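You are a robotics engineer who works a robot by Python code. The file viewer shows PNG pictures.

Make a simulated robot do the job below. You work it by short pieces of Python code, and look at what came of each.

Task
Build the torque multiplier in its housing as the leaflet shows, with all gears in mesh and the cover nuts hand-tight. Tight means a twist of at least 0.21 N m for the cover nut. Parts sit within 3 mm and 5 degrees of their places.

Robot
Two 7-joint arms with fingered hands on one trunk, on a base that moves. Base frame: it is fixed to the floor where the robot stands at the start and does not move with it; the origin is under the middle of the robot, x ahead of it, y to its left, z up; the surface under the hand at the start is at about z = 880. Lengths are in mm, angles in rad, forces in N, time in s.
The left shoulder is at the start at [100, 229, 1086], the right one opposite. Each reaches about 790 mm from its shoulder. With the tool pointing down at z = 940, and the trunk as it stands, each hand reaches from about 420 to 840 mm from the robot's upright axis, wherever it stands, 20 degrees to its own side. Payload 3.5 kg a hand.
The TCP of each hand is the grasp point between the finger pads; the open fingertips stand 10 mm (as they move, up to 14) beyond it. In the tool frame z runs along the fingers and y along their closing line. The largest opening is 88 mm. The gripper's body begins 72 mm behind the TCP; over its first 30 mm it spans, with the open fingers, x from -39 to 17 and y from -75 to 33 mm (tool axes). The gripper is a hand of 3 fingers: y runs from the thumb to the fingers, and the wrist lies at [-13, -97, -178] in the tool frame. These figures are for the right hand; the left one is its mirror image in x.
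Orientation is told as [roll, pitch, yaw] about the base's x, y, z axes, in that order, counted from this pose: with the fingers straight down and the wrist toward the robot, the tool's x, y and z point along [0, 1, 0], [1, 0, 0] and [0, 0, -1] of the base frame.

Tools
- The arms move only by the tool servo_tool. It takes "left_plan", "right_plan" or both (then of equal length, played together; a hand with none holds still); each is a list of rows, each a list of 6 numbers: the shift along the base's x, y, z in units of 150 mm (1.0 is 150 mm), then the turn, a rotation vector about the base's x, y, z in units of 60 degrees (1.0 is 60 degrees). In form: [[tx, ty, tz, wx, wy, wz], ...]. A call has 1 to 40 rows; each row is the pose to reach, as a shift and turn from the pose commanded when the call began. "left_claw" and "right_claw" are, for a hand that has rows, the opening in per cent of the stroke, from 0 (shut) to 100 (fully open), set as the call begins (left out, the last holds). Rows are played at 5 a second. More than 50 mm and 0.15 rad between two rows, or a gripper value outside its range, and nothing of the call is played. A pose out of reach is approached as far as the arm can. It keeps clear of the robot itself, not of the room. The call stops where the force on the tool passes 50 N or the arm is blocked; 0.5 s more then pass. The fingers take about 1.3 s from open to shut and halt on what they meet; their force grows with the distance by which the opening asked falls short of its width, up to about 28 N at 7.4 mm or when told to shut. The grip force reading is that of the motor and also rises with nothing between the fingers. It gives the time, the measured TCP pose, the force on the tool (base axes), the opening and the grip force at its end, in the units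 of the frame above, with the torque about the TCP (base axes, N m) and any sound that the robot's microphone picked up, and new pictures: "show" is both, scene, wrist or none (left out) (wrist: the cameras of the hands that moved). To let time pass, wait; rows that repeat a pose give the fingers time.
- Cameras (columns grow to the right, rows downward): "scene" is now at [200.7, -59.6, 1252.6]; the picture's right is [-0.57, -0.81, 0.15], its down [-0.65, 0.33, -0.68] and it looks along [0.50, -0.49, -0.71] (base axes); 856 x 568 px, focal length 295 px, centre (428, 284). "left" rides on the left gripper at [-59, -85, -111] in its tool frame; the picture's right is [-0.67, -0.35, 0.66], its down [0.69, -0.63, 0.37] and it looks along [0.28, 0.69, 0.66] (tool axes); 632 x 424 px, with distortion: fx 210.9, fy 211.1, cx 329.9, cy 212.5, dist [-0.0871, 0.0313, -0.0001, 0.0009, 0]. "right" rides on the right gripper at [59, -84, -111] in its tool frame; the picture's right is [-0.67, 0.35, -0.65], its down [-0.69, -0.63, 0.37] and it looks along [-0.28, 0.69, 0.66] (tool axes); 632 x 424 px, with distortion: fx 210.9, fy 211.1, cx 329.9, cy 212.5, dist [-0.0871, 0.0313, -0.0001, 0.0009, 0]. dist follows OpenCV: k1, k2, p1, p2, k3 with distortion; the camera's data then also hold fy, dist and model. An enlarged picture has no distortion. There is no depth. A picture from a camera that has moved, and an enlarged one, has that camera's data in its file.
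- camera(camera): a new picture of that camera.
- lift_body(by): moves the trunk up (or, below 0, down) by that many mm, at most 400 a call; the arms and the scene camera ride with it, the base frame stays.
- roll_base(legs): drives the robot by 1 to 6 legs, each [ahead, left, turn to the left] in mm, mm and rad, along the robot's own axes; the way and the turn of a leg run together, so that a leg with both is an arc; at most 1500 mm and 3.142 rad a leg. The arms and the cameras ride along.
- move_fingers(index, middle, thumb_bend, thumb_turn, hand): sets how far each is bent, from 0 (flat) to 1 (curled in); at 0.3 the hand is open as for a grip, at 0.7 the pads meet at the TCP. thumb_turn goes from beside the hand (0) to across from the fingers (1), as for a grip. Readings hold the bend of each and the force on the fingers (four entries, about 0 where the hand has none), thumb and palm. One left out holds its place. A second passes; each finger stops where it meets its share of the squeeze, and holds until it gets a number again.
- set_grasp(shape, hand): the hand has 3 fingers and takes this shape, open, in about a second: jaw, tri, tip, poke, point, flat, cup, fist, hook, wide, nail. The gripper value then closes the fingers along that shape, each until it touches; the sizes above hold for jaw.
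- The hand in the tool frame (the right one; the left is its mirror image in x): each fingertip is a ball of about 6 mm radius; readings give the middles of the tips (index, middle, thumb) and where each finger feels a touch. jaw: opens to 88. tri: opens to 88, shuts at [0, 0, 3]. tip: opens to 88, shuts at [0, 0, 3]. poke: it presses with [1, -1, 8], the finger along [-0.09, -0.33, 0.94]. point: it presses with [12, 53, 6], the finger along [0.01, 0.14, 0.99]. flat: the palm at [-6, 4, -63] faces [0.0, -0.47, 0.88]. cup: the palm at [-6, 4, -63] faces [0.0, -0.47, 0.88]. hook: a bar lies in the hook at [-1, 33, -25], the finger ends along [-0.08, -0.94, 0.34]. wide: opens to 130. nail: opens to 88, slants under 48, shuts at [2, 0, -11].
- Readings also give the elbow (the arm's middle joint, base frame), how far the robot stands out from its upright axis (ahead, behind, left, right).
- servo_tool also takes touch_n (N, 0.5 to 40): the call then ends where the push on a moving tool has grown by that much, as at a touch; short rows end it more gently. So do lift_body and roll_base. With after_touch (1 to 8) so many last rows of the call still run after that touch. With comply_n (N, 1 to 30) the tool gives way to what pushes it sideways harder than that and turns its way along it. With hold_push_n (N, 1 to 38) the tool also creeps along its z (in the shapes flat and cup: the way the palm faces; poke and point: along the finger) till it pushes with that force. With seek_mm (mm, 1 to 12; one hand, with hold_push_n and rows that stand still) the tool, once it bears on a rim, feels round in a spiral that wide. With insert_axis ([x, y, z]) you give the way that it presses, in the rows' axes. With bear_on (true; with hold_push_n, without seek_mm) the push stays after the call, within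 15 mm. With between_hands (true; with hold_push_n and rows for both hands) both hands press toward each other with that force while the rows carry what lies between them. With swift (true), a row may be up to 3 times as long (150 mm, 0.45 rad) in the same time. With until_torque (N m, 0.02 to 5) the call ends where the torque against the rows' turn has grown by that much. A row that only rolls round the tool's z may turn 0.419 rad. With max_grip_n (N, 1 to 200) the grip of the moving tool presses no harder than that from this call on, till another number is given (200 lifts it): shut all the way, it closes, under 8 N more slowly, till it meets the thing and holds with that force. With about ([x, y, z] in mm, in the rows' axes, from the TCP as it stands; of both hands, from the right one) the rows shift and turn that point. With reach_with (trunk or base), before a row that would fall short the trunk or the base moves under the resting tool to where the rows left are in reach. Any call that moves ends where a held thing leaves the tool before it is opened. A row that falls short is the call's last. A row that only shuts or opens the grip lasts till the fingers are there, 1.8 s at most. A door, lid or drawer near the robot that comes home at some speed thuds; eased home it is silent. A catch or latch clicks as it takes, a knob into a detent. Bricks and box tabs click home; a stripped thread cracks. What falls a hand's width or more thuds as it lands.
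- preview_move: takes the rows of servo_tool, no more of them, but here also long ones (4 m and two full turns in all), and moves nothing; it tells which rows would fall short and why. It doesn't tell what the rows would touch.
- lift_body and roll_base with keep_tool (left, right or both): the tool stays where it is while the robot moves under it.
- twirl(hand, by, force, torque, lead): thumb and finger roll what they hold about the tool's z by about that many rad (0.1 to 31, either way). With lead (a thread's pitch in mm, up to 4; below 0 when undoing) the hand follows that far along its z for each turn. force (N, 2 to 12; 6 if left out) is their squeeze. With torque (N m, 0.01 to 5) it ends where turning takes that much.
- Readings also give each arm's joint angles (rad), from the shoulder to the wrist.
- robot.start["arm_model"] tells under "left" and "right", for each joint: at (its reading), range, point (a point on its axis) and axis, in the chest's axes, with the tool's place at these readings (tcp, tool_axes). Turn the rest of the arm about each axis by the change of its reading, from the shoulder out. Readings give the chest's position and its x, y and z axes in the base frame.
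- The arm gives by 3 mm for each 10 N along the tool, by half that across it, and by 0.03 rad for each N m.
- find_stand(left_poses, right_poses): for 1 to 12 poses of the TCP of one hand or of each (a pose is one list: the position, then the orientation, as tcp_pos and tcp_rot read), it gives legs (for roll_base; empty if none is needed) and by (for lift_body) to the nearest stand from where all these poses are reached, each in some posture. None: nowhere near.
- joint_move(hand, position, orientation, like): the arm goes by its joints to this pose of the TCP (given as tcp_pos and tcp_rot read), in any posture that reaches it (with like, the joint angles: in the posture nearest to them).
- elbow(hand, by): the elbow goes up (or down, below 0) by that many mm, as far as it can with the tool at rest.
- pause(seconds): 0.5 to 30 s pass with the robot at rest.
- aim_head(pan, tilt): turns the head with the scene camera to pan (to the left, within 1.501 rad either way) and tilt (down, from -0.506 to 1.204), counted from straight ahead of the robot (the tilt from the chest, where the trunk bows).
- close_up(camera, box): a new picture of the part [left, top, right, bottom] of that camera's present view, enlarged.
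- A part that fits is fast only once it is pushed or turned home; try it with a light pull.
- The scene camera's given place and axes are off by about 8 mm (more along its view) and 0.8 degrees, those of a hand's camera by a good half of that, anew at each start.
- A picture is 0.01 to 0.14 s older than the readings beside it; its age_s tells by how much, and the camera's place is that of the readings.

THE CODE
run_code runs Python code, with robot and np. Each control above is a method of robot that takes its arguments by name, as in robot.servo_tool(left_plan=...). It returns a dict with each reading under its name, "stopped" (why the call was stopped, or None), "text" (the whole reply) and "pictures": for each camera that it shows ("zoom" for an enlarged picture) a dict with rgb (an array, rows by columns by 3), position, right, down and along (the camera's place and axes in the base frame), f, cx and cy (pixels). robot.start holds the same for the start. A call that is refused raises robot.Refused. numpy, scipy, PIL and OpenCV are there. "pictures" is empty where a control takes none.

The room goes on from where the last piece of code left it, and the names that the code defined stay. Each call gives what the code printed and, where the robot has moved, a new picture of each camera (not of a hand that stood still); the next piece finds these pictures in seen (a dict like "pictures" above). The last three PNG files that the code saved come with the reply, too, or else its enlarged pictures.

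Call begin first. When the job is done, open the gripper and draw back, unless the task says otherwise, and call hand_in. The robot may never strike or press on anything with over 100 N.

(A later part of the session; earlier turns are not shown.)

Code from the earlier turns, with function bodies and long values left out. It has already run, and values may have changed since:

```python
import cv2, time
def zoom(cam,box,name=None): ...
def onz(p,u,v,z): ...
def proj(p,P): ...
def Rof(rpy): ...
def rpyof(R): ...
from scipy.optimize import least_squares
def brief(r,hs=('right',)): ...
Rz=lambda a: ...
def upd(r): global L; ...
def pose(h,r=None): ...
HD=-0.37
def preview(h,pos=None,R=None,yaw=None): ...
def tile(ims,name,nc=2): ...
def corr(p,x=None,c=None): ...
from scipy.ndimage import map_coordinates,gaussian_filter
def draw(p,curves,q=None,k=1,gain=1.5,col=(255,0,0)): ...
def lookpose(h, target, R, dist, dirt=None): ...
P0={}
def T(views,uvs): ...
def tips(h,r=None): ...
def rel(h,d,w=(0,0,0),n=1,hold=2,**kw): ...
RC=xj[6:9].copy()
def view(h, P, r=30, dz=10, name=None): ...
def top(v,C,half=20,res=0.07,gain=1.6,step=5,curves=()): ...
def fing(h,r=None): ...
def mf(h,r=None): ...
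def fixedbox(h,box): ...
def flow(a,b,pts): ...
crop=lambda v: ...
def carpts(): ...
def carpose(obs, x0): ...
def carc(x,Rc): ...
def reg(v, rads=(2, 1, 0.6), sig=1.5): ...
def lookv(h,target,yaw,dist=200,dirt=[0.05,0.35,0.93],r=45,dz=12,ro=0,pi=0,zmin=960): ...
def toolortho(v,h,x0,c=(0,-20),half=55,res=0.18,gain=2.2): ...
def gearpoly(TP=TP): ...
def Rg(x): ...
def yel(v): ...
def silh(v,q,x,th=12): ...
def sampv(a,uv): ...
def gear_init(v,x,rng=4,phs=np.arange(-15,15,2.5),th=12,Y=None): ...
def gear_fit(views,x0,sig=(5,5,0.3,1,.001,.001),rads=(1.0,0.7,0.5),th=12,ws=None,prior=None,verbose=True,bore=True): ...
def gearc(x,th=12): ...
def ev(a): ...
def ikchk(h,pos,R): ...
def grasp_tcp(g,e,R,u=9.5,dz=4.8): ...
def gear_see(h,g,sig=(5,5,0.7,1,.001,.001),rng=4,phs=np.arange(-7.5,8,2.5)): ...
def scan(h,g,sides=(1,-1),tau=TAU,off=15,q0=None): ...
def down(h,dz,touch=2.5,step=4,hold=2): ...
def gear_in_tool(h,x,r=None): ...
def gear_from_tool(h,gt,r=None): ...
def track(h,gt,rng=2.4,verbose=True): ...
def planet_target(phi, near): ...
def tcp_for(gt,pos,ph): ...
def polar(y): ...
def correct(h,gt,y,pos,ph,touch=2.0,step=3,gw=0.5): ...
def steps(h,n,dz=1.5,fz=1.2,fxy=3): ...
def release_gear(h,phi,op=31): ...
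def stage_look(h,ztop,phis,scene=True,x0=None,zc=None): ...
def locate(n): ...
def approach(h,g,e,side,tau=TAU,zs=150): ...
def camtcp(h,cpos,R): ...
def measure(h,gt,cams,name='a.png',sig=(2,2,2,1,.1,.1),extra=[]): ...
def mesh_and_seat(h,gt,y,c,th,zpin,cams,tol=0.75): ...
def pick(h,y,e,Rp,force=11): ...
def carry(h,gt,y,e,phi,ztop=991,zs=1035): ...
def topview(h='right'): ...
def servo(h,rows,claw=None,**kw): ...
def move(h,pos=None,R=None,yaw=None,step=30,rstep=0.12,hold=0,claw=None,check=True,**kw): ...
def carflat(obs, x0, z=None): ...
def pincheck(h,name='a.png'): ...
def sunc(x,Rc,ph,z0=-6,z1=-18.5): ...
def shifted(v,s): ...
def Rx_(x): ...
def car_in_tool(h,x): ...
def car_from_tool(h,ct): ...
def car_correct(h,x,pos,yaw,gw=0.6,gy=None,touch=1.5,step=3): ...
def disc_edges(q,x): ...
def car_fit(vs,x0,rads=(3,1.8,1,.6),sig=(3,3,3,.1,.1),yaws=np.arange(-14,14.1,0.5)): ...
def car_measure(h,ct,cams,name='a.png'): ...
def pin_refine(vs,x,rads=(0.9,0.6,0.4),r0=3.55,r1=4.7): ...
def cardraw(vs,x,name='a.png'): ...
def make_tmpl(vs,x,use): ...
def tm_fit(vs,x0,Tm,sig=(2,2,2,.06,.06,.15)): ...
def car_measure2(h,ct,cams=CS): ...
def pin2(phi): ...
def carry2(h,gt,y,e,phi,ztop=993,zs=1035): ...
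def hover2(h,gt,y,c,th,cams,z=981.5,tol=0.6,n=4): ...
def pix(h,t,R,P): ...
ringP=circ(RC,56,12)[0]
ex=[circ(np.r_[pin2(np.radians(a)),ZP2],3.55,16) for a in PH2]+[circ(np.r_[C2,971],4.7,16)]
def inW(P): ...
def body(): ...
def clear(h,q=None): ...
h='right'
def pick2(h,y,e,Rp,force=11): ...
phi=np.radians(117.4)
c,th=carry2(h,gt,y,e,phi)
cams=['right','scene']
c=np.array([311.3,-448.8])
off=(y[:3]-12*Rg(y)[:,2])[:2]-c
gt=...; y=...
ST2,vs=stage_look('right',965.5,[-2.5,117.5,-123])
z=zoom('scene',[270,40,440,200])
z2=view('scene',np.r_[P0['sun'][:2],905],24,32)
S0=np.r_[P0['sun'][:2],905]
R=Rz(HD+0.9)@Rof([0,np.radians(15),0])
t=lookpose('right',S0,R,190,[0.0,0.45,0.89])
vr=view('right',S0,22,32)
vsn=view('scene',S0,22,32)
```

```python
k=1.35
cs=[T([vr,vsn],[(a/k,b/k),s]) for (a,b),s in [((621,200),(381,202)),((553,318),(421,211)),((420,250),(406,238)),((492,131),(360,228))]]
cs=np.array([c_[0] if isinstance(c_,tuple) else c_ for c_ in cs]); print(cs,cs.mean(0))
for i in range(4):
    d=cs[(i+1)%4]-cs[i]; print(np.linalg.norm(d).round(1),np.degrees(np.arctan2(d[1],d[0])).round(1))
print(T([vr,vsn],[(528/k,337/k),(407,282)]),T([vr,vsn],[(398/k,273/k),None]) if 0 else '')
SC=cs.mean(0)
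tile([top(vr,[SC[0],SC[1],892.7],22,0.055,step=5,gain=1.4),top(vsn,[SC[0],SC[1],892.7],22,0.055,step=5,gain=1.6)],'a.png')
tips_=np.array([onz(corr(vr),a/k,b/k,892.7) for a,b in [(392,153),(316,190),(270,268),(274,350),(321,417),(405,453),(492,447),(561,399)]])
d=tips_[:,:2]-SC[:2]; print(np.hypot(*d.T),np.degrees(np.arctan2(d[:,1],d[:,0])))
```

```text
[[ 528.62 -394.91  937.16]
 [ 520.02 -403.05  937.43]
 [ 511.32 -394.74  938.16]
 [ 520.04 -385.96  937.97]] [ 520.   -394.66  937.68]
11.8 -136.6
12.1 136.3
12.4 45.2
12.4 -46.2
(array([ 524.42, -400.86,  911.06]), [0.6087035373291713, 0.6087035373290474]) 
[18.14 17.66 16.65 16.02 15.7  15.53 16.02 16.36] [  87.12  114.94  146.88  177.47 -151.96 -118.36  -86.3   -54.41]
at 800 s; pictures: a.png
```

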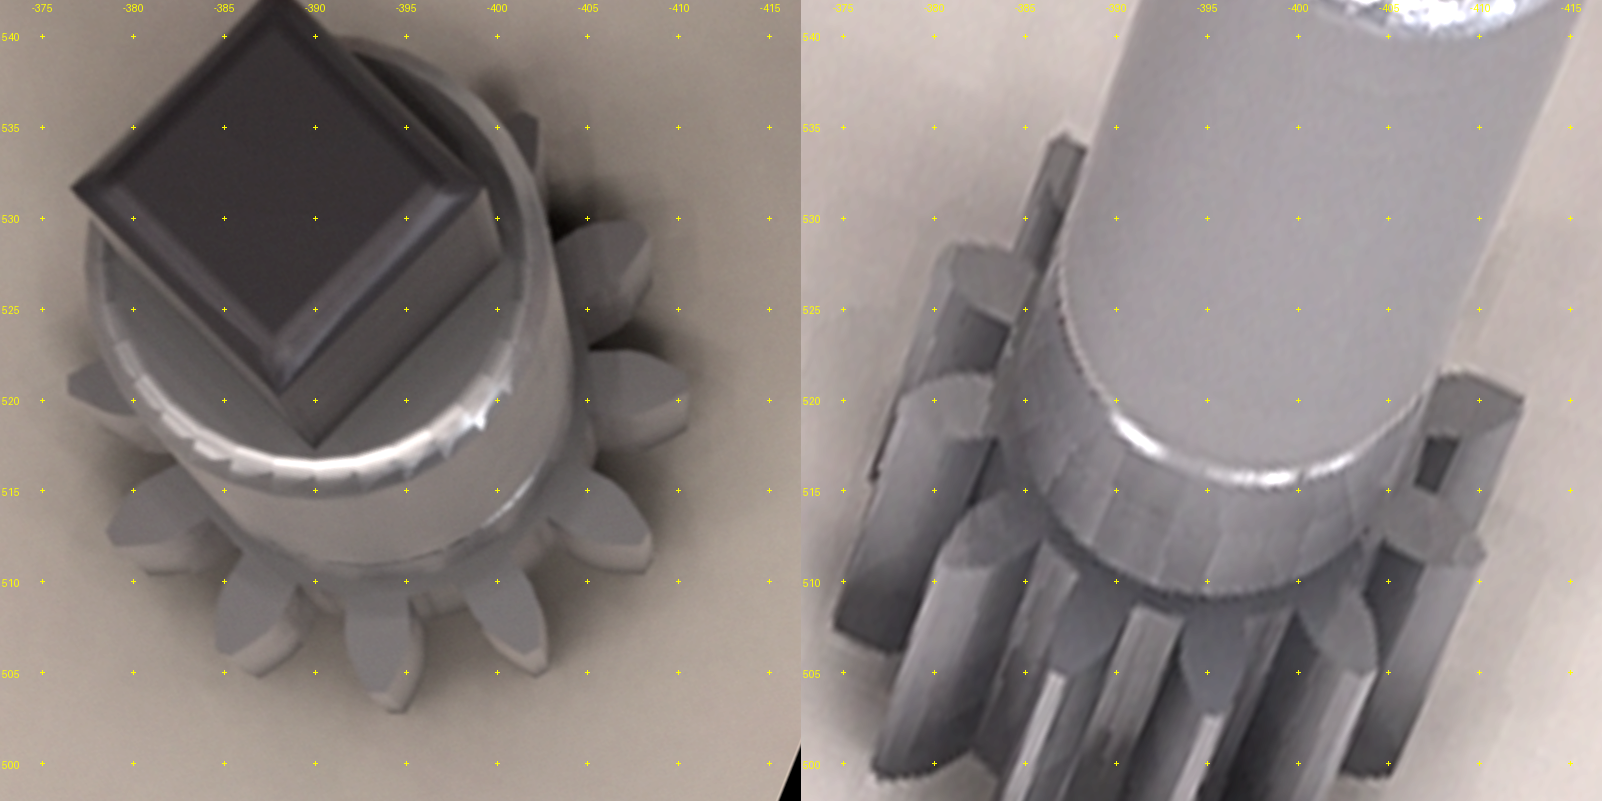

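```python
def edges2(v,q,P,Tg,rad,thr=4,sig=0.7):
    img=v.setdefault('_g',gaussian_filter(v['rgb'].astype(float),(sig,sig,0)))
    uv=proj(q,P); tt=proj(q,P+0.1*Tg)-uv; ln=np.linalg.norm(tt,axis=1); tt/=np.maximum(ln,1e-9)[:,None]; n2=np.c_[tt[:,1],-tt[:,0]]
    k=q['f']/((P-q['position'])@q['along']); s=np.linspace(-1,1,41)[None,:]*np.maximum(rad*k,1.5)[:,None]
    def samp(o):
        X=uv[:,None,:]+(s+o)[...,None]*n2[:,None,:]-0.5
        return np.stack([map_coordinates(img[...,c],[X[...,1],X[...,0]],order=1,cval=np.nan) for c in range(3)],-1)
    g=np.linalg.norm(samp(.5)-samp(-.5),axis=-1); bad=np.isnan(g).any(1); g=np.nan_to_num(g); j=g.argmax(1); ii=np.arange(len(P)); gm=g[ii,j]
    ok=(~bad)&(j>1)&(j<39)&(gm>thr)&(ln>0.025*k); w=np.clip(g-0.7*gm[:,None],0,None)*(np.abs(s-s[ii,j][:,None])<1.5); sm=(w*s).sum(1)/np.maximum(w.sum(1),1e-9)
    return uv+sm[:,None]*n2,n2,ok,k
def seg(a,b,n): a,b=np.array(a,float),np.array(b,float); s=((np.arange(n)+.5)/n)[:,None]; return a+(b-a)*s,np.tile((b-a)/np.linalg.norm(b-a),(n,1))
def arc(r,z,a0,a1,n): a=np.linspace(a0,a1,n); return np.c_[r*np.cos(a),r*np.sin(a),0*a+z],np.c_[-np.sin(a),np.cos(a),0*a]
SD=dict(rs=10.5,zs=43.5,zt=57.5,hs=8.8,zg=12.)
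def sun_model(q,x,D=None):
    D=D or SD; c=Rx_(x).T@(q['position']-x[:3]); a0=np.arctan2(c[1],c[0]); rho=np.hypot(c[0],c[1]); da=np.arccos(min(1,D['rs']/rho)); E=[]
    for s_ in (1,-1):
        p=D['rs']*ev(a0+s_*da); E.append(seg(p+[0,0,20],p+[0,0,D['zs']-1.5],12))
    G=[]
    for k in range(12):
        a=np.radians(30*k); dd=(a-a0+np.pi)%(2*np.pi)-np.pi
        if abs(dd)<np.radians(100):
            Rk=Rz(a)
            for s_ in (1,-1):
                G.append(seg(Rk@[13.6,1.7*s_,D['zg']],Rk@[15.2,1.27*s_,D['zg']],1)); G.append(seg(Rk@[15.2,1.27*s_,D['zg']],Rk@[17,.55*s_,D['zg']],1))
            G.append(seg(Rk@[17,-.55,D['zg']],Rk@[17,.55,D['zg']],1))
            s_=1 if dd>0 else -1
            G.append(seg(Rk@[17,.55*s_,2.5],Rk@[17,.55*s_,D['zg']-.5],3))
    Q=[]
    for k in range(4):
        a=np.radians(90*k); n=a+np.pi/4
        if (c[:2]@ev(n)[:2])<D['hs']*.707: Q.append(seg(D['hs']*ev(a)+[0,0,D['zt']],D['hs']*ev(a+np.pi/2)+[0,0,D['zt']],6))
        else: Q.append(seg(D['hs']*ev(a)+[0,0,D['zs']],D['hs']*ev(a+np.pi/2)+[0,0,D['zs']],6))
        f1,f2=[(c[:2]@ev(a+s_*np.pi/4)[:2])>D['hs']*.707 for s_ in (1,-1)]
        if f1!=f2: Q.append(seg(D['hs']*ev(a)+[0,0,D['zs']+1],D['hs']*ev(a)+[0,0,D['zt']-1],6))
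    A=E+G+Q; return np.vstack([a[0] for a in A]),np.vstack([a[1] for a in A])
def model_fit(vs,x0,model,rads=(2,1.2,.7,.5),sig=(3,3,3,.1,.1,.15),mask=None,thr=4,verbose=True):
    x=np.array(x0,float); xp=x.copy(); qs=[corr(v) for v in vs]; sig=np.array(sig)
    for rad in rads:
        Ms=[]
        for v,q in zip(vs,qs):
            P,Tg=model(q,x); R=Rx_(x); e,n2,ok,k=edges2(v,q,x[:3]+P@R.T,Tg@R.T,rad,thr)
            if mask: ok&=mask(v,q,x,P,e,n2,k)
            Ms.append((P[ok],e[ok],n2[ok],k[ok]))
        def f(y):
            R=Rx_(y); r=np.concatenate([((proj(q,y[:3]+P@R.T)-e)*n2).sum(1)/k/0.2 for q,(P,e,n2,k) in zip(qs,Ms) if len(P)])
            c_=max(1,rad*1.5); return np.r_[np.sign(r)*np.sqrt(np.log1p((r/c_)**2))*c_,(y-xp)/sig]
        s=least_squares(f,x,x_scale=[1,1,1,.03,.03,.03],max_nfev=20); x=s.x
    model_fit.cost=s.cost/max(1,len(s.fun)-6)
    if verbose: print('fit',x[:3],'tilt',np.degrees(x[3:5]),'yaw %.1f'%np.degrees(x[5]),'n',[len(m[0]) for m in Ms],'res %.2f mm'%(0.2*np.median(np.abs(s.fun[:-6]))))
    return x
def mdraw(vs,x,model,name='a.png',extra=[],gain=1.4):
    tile([draw(v,[x[:3]+model(corr(v),x)[0]@Rx_(x).T]+extra,None,1 if v['cam']=='scene' else 1.35,gain) for v in vs],name)
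xs=np.r_[519.8,-394.3,880.6,0,0,np.radians(-0.5)]
for rs in (10,10.5,11):
    SD['rs']=rs; x1=model_fit([vr,vsn],xs,sun_model,sig=(3,3,.5,.002,.002,.1),rads=(1.2,.7,.5)); print(rs,model_fit.cost)
SD['rs']=10.5; x1=model_fit([vr,vsn],xs,sun_model,sig=(3,3,.5,.002,.002,.1),rads=(1.2,.7,.5))
z=fixedbox if 0 else None
vs2=view('scene',S0,12,30); vs2['position']=np.array(vs2['position'])+[-0.3,-0.1,0.6]
mdraw([vr,vs2],x1,sun_model)
```

```text
fit [ 519.64 -395.09  879.59] tilt [-0.07 -0.  ] yaw -1.0 n [38, 61] res 0.18 mm
10 0.43229984636915014
fit [ 519.59 -395.17  880.7 ] tilt [-0.   -0.01] yaw 0.3 n [38, 93] res 0.18 mm
10.5 0.3719967993902162
fit [ 519.59 -395.22  880.65] tilt [-0.05  0.01] yaw 0.3 n [37, 88] res 0.16 mm
11 0.33756504312144675
fit [ 519.59 -395.17  880.7 ] tilt [-0.   -0.01] yaw 0.3 n [38, 93] res 0.18 mm
at 800 s; pictures: a.png
```

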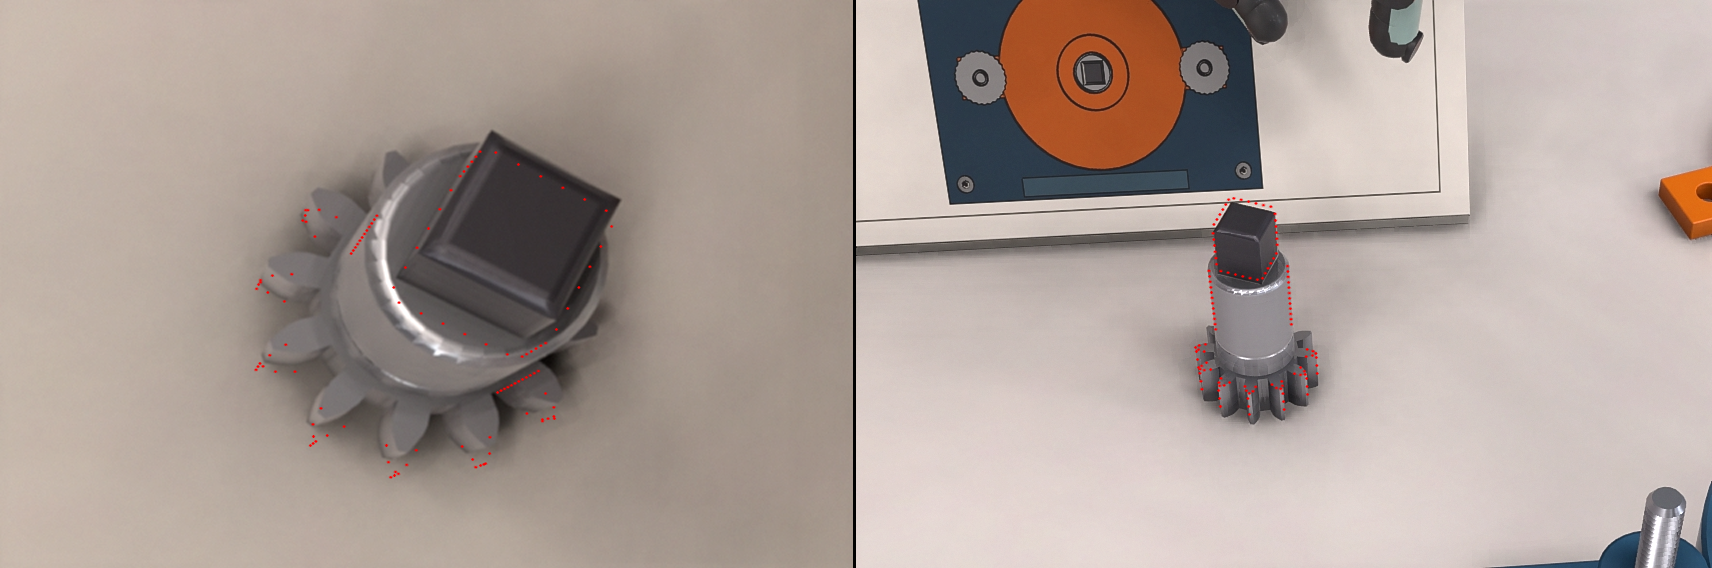

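```python
def dimfit(vs,xs0,D0,keys,modelf,rads=(1.5,1,.6,.4)):
    D=dict(D0); xs=[np.array(a,float) for a in xs0]; qs=[corr(v) for v in vs]
    for rad in rads:
        Ms=[]
        for v,q,x in zip(vs,qs,xs):
            P,Tg=modelf(q,x,D); R=Rx_(x); Ms.append(edges2(v,q,x[:3]+P@R.T,Tg@R.T,rad))
        def un(u):
            D2=dict(D); D2.update(zip(keys,u[:len(keys)])); o=[]
            for i,x in enumerate(xs): y=x.copy(); y[[0,1,5]]=u[len(keys)+3*i:][:3]; o.append(y)
            return D2,o
        def f(u):
            D2,ys=un(u); o=[]
            for q,x,y,(e,n2,ok,k) in zip(qs,xs,ys,Ms):
                P,_=modelf(q,x,D2); o.append((((proj(q,y[:3]+P@Rx_(y).T)-e)*n2).sum(1)/k/.2)[ok])
            return np.r_[np.concatenate(o),(u[:len(keys)]-[D0[k_] for k_ in keys])/1.5]
        s=least_squares(f,np.r_[[D[k_] for k_ in keys],np.concatenate([x[[0,1,5]] for x in xs])],loss='cauchy',f_scale=max(1,rad*1.5),x_scale='jac',max_nfev=20); D,xs=un(s.x)
    print({k_:round(D[k_],2) for k_ in keys},[(x[:3],np.degrees(x[5]).round(1)) for x in xs],'res',0.2*np.median(np.abs(s.fun))); return D,xs
D,xx=dimfit([vr,vs2],[np.r_[520.3,-393.6,880.6,0,0,0],np.r_[519.6,-395.2,880.6,0,0,0]],dict(SD,zt=56.7,zs=42.8,rs=10.8),['rs','zs','zt','hs'],sun_model)
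SD.update(D)
tile([draw(v,[x_[:3]+sun_model(corr(v),x_)[0]@Rx_(x_).T],None,k_,1.4) for v,x_,k_ in zip([vr,vs2],xx,(1.35,1.0))],'a.png')
```

```text
{'rs': np.float64(10.79), 'zs': np.float64(42.29), 'zt': np.float64(56.11), 'hs': np.float64(8.64)} [(array([ 520.99, -393.69,  880.6 ]), np.float64(-0.1)), (array([ 519.74, -395.24,  880.6 ]), np.float64(0.3))] res 0.06324845215437007
at 800 s; pictures: a.png
```

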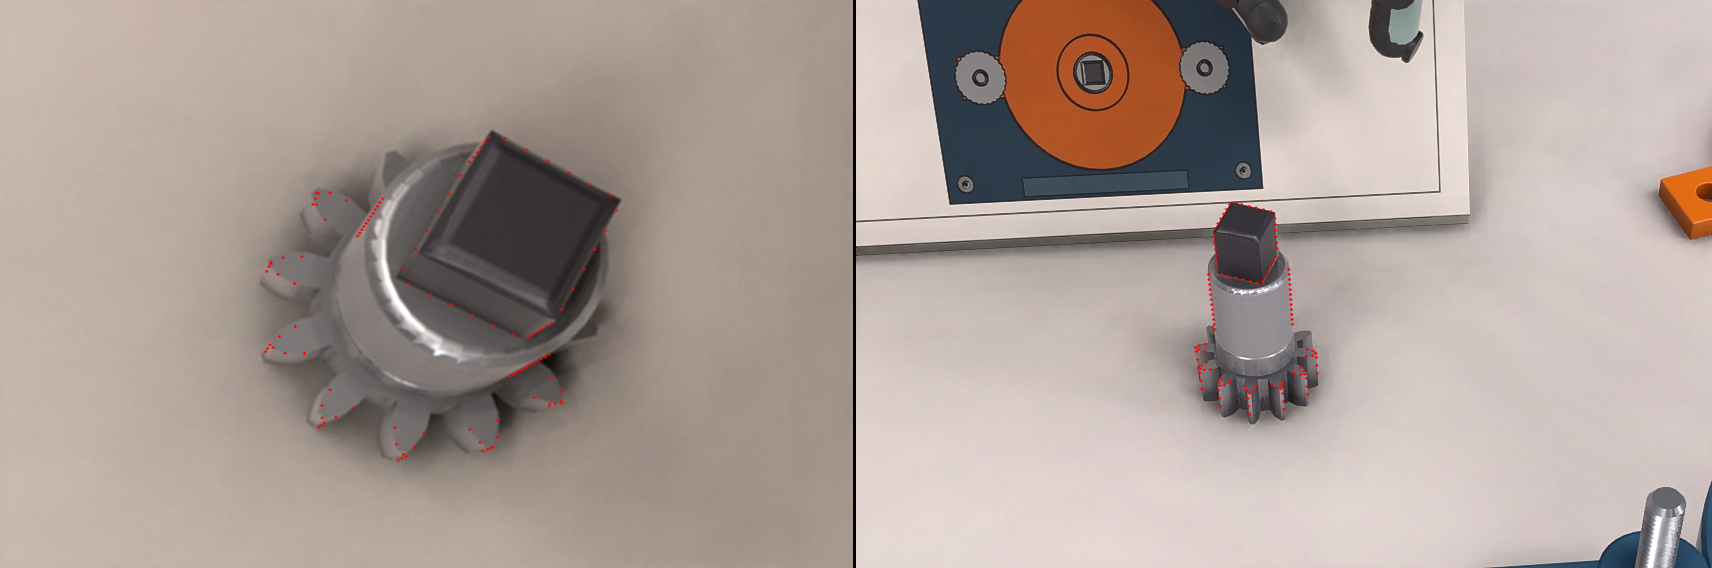

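```python
h='right'; xs=xx[0].copy()
Rp=Rz(np.radians(45))@Rof([0,np.radians(-4),0]); tS=np.r_[xs[:2],880.6+51.5]-Rp@[0,0,2.5]
r=move(h,tS+[-10,0,100],Rp,step=20,claw=32)
r=upd(robot.lift_body(by=90,keep_tool='both')); brief(r,('right',)); body(); clear(h)
print(preview(h,tS,Rp)[:200])
r=move(h,tS+[0,0,60],Rp,step=15,hold=1); r=down(h,35); clear(h)
v=view(h,xs[:3]+[0,0,30],22,32); y=model_fit([v],xs,sun_model,sig=(3,3,.5,.002,.002,.05)); vsn=view('scene',S0+[0,0,15],22,40)
tile([draw(v,[y[:3]+sun_model(corr(v),y)[0]@Rx_(y).T,tips(h)],None,1.35,1.4),draw(vsn,[tips(h)],None,1,1.3)],'a.png'); fing(h)
```

```text
t=803 stopped=None 
 right pos [508.3, -395.9, 1035.8] rot [-0.002, -0.067, 0.784] F [1.8, -0.5, -0.1] M [0.02, 0.02, 0.01] w 27.9 gf 0.1
['trunk travel left (down, up): [-234.0, 220.0]', 'robot x, y, heading: [-33.3, -170.9, -0.373]', 'stands out: [616.0, 243.0, 555.0, 370.0]', 'chest position: [-21.3, -173.7, 1157.6]', 'chest axes: [[0.9226, -0.3626, -0.1317], [0.3656, 0.9308, -0.0008], [0.1228, -0.0474, 0.9913]]']
left [1.677, 1.51, -1.084, 2.098, 1.943, -1.529, 1.307] [array([ 134.,  239., 1171.]), array([ 276.,  492., 1260.]), array([ 444.,  265., 1316.])] tcp [ 541.  233. 1136.]
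right [1.316, 0.503, -0.588, 1.333, 1.777, -1.616, 0.192] [array([ 130., -230., 1166.]), array([ 418., -290., 1092.]), array([ 612., -113., 1208.])] tcp [ 648.  -12. 1036.]
 arm axis to work 141 mm, lowest z 1092 elbow [ 418. -290. 1092.] wrist [ 612. -113. 1208.]
every row is in reach
right fingertips at the last pose, as now bent (base frame): [[535.0, -378.0, 933.0], [522.0, -403.0, 974.0], [507.0, -407.0, 931.0]]
 arm axis to work 92 mm, lowest z 1052 elbow [ 407. -279. 1052.] wrist [ 623. -108. 1131.]
fit [ 519.68 -394.58  880.8 ] tilt [ 0.02 -0.03] yaw 0.2 n [90] res 0.08 mm
 w 27.9 tips [[0.2, 19.8, 4.1], [-7.4, -4.8, -40.0], [0.4, -20.7, 1.8]] ff [0.0, 0.0, 0.0, 0.1, 0.0, 0.0]
at 807 s; pictures: scene, right, a.png
```

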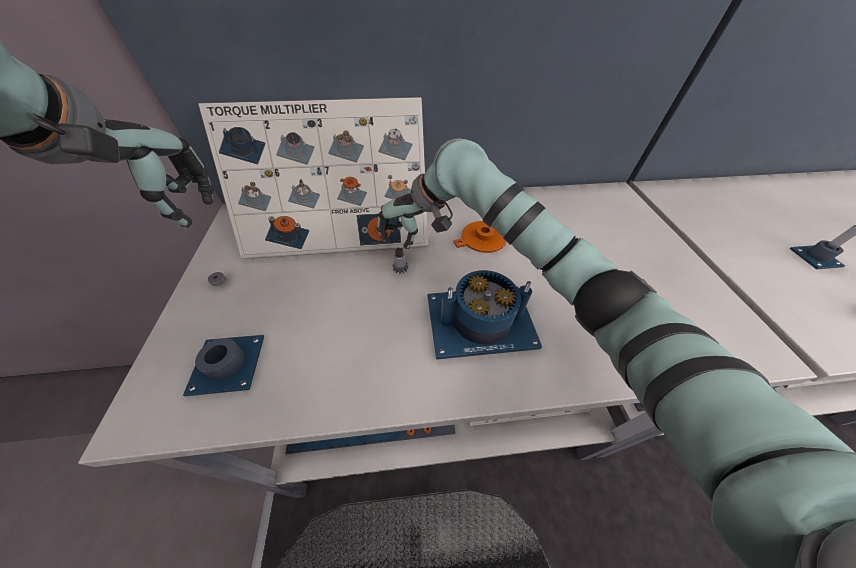

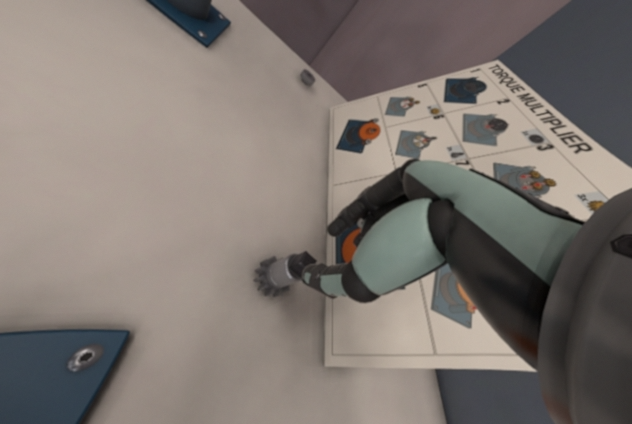

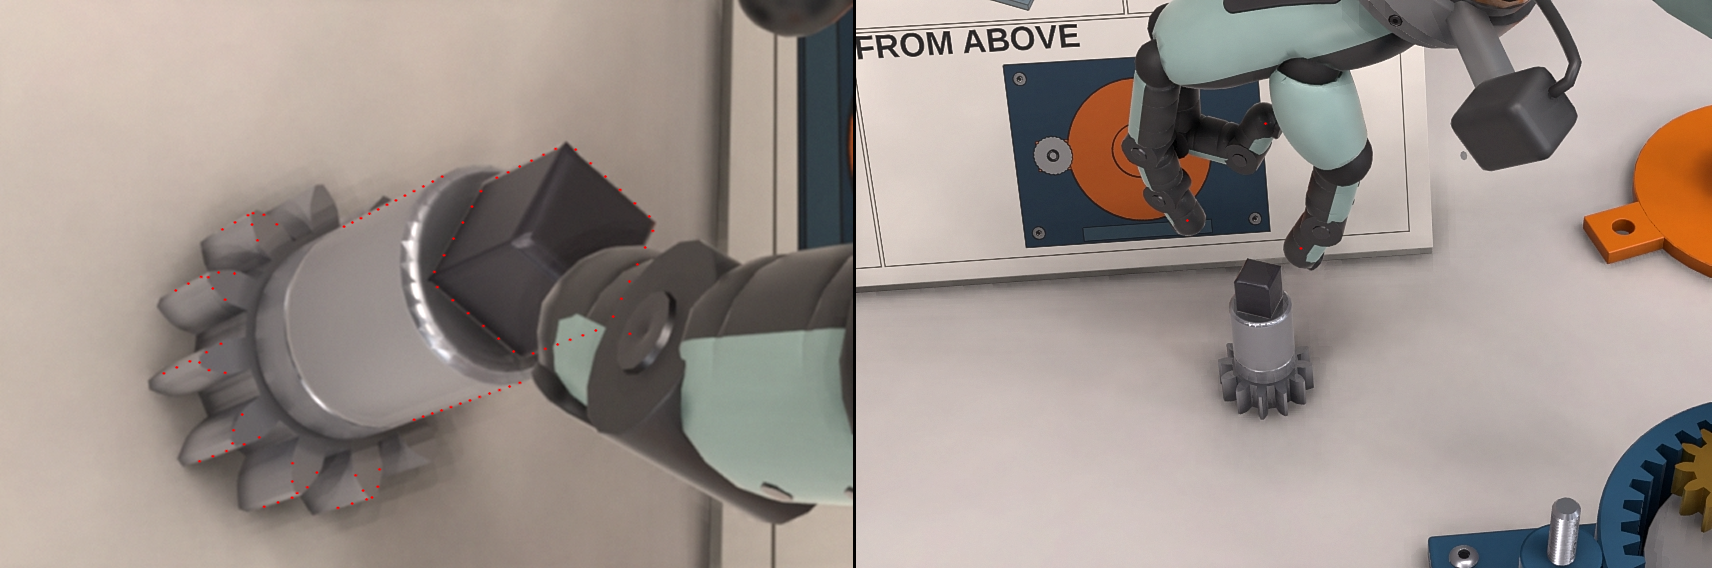

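```python
SD['rs']=10.55
r=upd(robot.elbow(hand='right',by=50)); clear(h)
def sun_see(h,x,sig=(2,2,.7,.002,.002,.05)):
    v=view(h,x[:3]+Rx_(x)@[0,0,28],22,32); y=model_fit([v],x,sun_model,sig=sig); return y,v
def sun_goal(y): return np.r_[y[:2],y[2]+50.5]-Rp@[0,-0.6,2.5]
y,v=sun_see(h,y); d=sun_goal(y)-pose(h)[0]; print(d)
r=rel(h,(d[0],d[1],-4),n=2); r=down(h,-d[2]-4,touch=1.5,step=3); print(r['stopped']); clear(h)
y,v=sun_see(h,y); d=sun_goal(y)-pose(h)[0]; print(d)
if np.linalg.norm(d)>0.8: r=rel(h,d); y,v=sun_see(h,y); print(sun_goal(y)-pose(h)[0])
vsn=view('scene',S0+[0,0,15],22,40)
tile([draw(v,[y[:3]+sun_model(corr(v),y)[0]@Rx_(y).T,tips(h)],None,1.35,1.4),draw(vsn,[tips(h)],None,1,1.3)],'a.png'); fing(h)
```

```text
arm axis to work 120 mm, lowest z 1102 elbow [ 417. -306. 1102.] wrist [ 623. -108. 1132.]
fit [ 519.44 -394.66  881.21] tilt [ 0.06 -0.07] yaw 0.2 n [91] res 0.10 mm
[ -1.26  -2.36 -24.66]
None
 arm axis to work 104 mm, lowest z 1089 elbow [ 414. -306. 1089.] wrist [ 624. -111. 1109.]
fit [ 519.94 -395.02  881.  ] tilt [ 0.07 -0.08] yaw 0.3 n [85] res 0.08 mm
[-0.46  0.58 -1.56]
fit [ 519.91 -394.76  881.21] tilt [ 0.05 -0.1 ] yaw 0.3 n [80] res 0.08 mm
[-0.09 -0.16  0.35]
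 w 27.9 tips [[0.2, 19.8, 4.1], [-7.4, -4.8, -40.0], [0.4, -20.7, 1.8]] ff [0.0, 0.1, 0.0, 0.0, 0.0, 0.0]
at 811 s; pictures: scene, right, a.png
```

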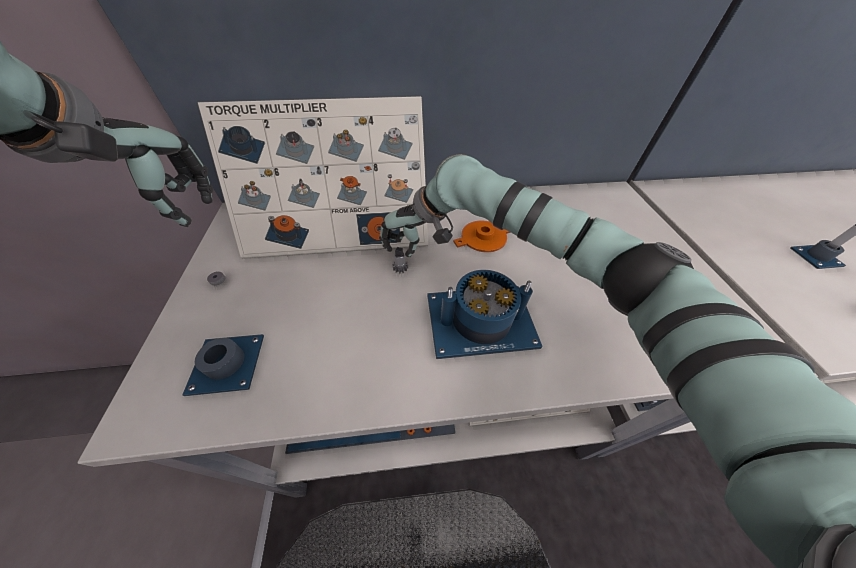

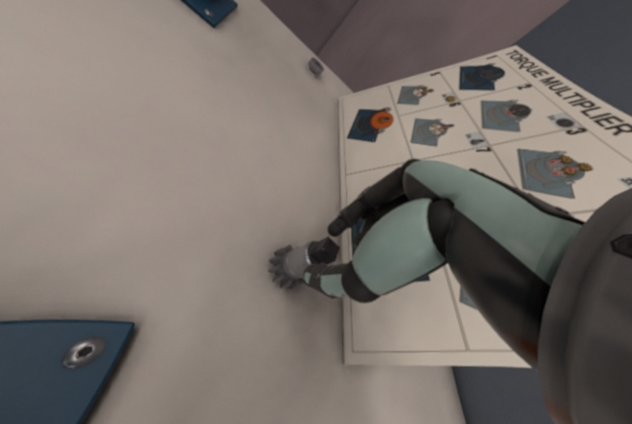

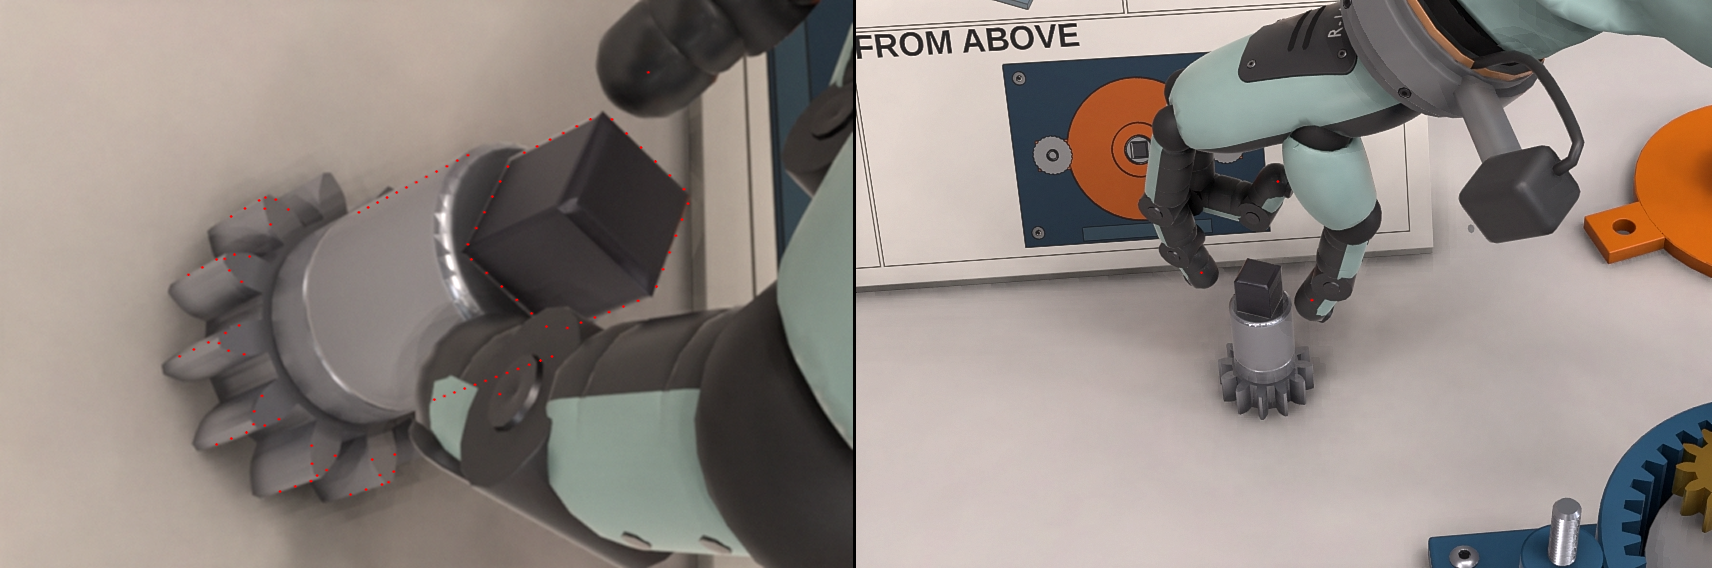

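```python
r=servo(h,[[0]*6]*4,claw=20,max_grip_n=7.5); fing(h)
r=servo(h,[[0]*6]*8,claw=0,max_grip_n=7.5); fing(h); print(mf(h))
y2,v2=sun_see(h,y,sig=(2,2,.7,.05,.05,.1)); st=car_in_tool(h,y2); print(st[0])
r=rel(h,(0,0,12),n=4,hold=4); print(mf(h)); fing(h)
y,v=sun_see(h,car_from_tool(h,st),sig=(3,3,1,.08,.08,.1)); st=car_in_tool(h,y); print(st[0])
tile([draw(v2,[y2[:3]+sun_model(corr(v2),y2)[0]@Rx_(y2).T],None,1.35,1.4),draw(v,[y[:3]+sun_model(corr(v),y)[0]@Rx_(y).T],None,1.35,1.4)],'a.png')
```

```text
w 18.4 tips [[0.6, 14.8, 3.1], [-8.3, -2.7, -39.4], [-0.1, -14.6, 2.2]] ff [0.1, 0.0, 0.0, 0.0, 0.0, 0.0]
 w 8.3 tips [[1.4, 9.7, 4.2], [-9.0, -1.8, -48.9], [0.2, -10.7, 2.2]] ff [6.9, 0.0, 0.0, 0.0, 6.9, 0.1]
[ 0.   -0.06  0.1 ]
fit [ 519.81 -394.36  881.88] tilt [ 0.24 -0.62] yaw 2.3 n [78] res 0.11 mm
[ 0.4  -4.22 51.75]
[ 0.02  0.05 -1.48]
 w 9.3 tips [[1.0, 9.1, 3.1], [-8.1, -0.9, -48.8], [0.8, -10.1, 2.3]] ff [7.2, 0.0, 0.1, 0.0, 7.0, 0.0]
fit [ 518.48 -392.94  893.06] tilt [ 1.35 -0.38] yaw -0.1 n [85] res 0.12 mm
[ 1.64 -4.17 51.48]
at 817 s; pictures: scene, right, a.png
```

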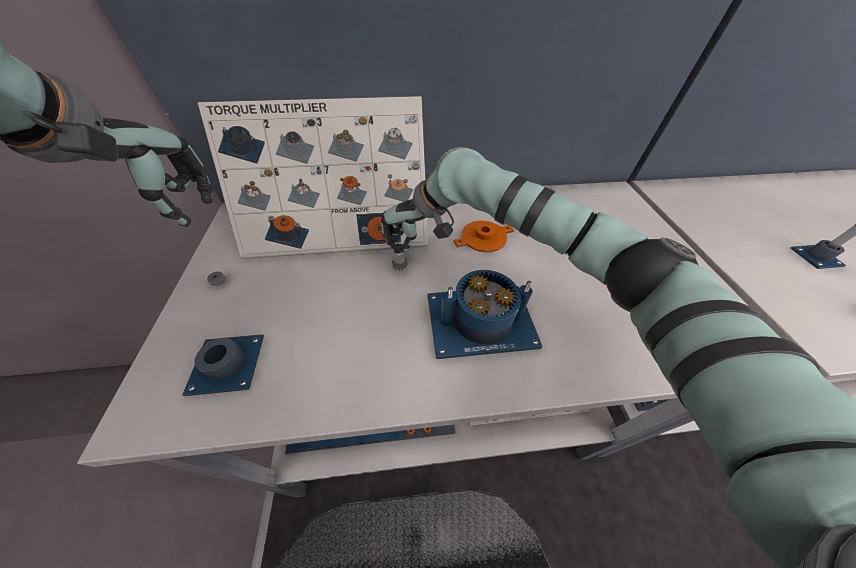

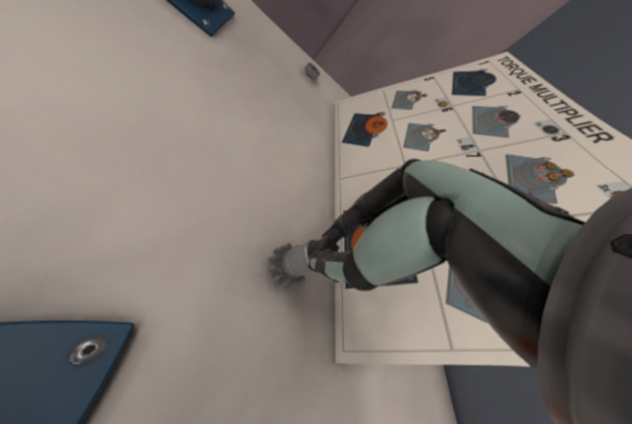

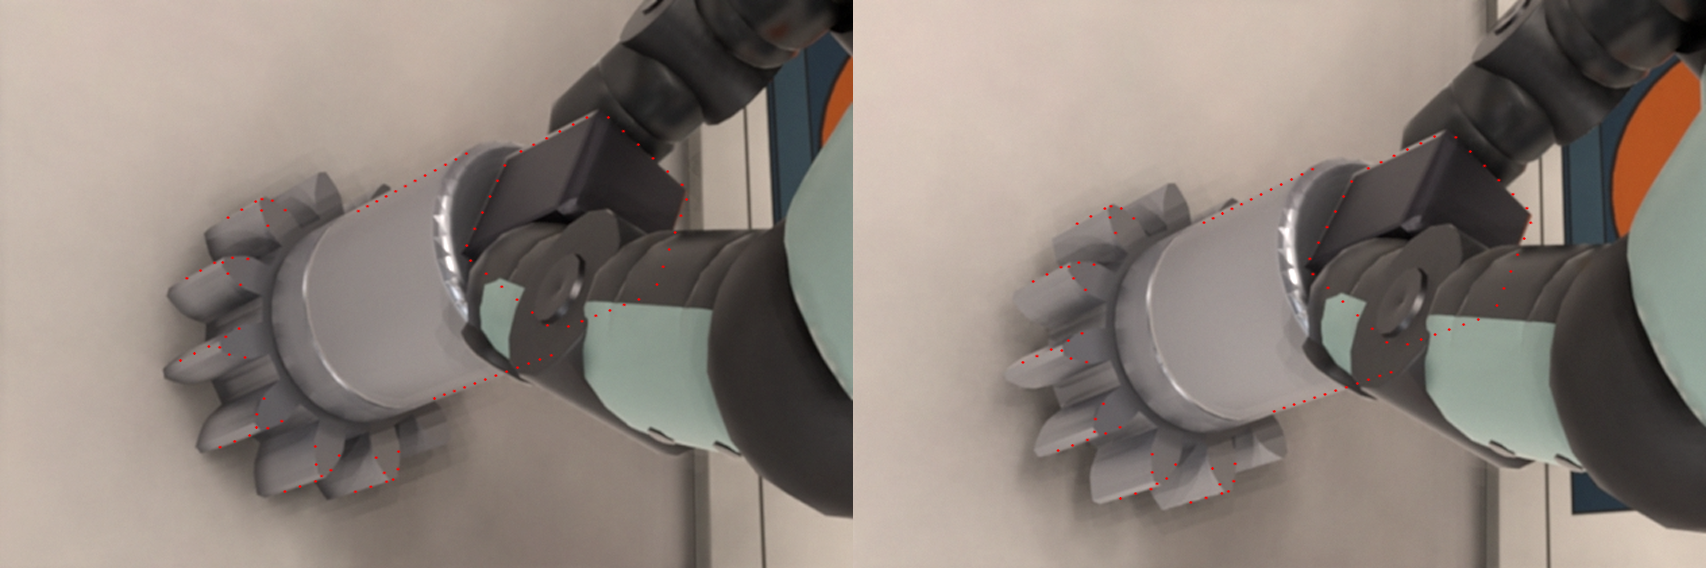

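```python
C3=np.array([324.95,-474.8]); SY=np.radians(-23)
t,Rt=tcp_for(st,np.r_[C3,1008],SY); print(t,rpyof(Rt)); ikchk(h,t,Rt)
p=pose(h)[0]; r=move(h,[p[0]-10,p[1],t[2]],step=10); r=move(h,t,Rt,step=12,rstep=0.05,hold=1); r=down(h,24); fing(h); clear(h)
Rc=Rz(np.radians(-80))@Rof([0,np.radians(15),0]); tl=camtcp('left',[385,-400,1125],Rc); print(tl); ikchk('left',tl,Rc); u=pix('left',tl,Rc,ringP); print(u.min(0),u.max(0))
r=move('left',tl+[10,60,70],Rc,step=25,claw=10); r=move('left',tl,Rc,step=12,hold=3); LCAM=(tl.copy(),Rc.copy()); clear('left')
def sun_measure(h,st,cams=('right','left','scene'),name='a.png',sig=(2,2,2,.06,.06,.1)):
    x=car_from_tool(h,st); vs=[]
    for cn in cams:
        s=reg(view(cn,RC,56,3))['shift']; v=view(cn,x[:3]+[0,0,20],24,36); v['position']=np.array(v['position'])+s; v['shift']=s
        if cn==h: x[:3]+=s
        vs.append(v)
    y=model_fit(vs,x,sun_model,sig=sig); y0=y.copy(); y0[:3]-=vs[cams.index(h)]['shift'] if h in cams else 0
    print('  shifts',*[v['shift'] for v in vs]); mdraw(vs,y,sun_model,name,extra=sum([gearc(g_)[:1] for g_ in ST2],[])); sun_measure.vs=vs
    return car_in_tool(h,y0),y
st,y=sun_measure(h,st)
```

```text
[ 326.81 -475.2  1059.64] [-0.01 -0.05  0.39]
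ik [ 1.22  1.32 -0.76  2.21  1.81 -1.32  0.82] 0.01 margin 0.31 elbow [  18.08 -707.14 1174.95]
 w 9.3 tips [[1.0, 9.1, 3.1], [-8.1, -0.9, -48.8], [0.7, -10.4, 1.5]] ff [6.7, 0.0, 0.0, 0.0, 6.7, 0.1]
 arm axis to work 228 mm, lowest z 1164 elbow [ 300. -481. 1186.] wrist [ 437. -230. 1212.]
[ 452.66 -441.65  995.84]
ik [ 1.6   0.28 -0.99  1.06  1.82 -1.65  0.52] 0.0 margin 0.69 elbow [ 385.63 -118.46 1144.46]
[396.15  45.17] [602.71 197.73]
 arm axis to work 234 mm, lowest z 1171 elbow [ 436.  213. 1172.] wrist [ 597.  -25. 1196.]
fit [ 328.86 -475.36  981.88] tilt [ 1.36 -0.77] yaw -21.2 n [77, 66, 92] res 0.14 mm
  shifts [ 0.99 -1.26  0.3 ] [-1.65 -0.39  1.4 ] [-0.24 -0.06  0.13]
at 832 s; pictures: scene, right, left, a.png
```

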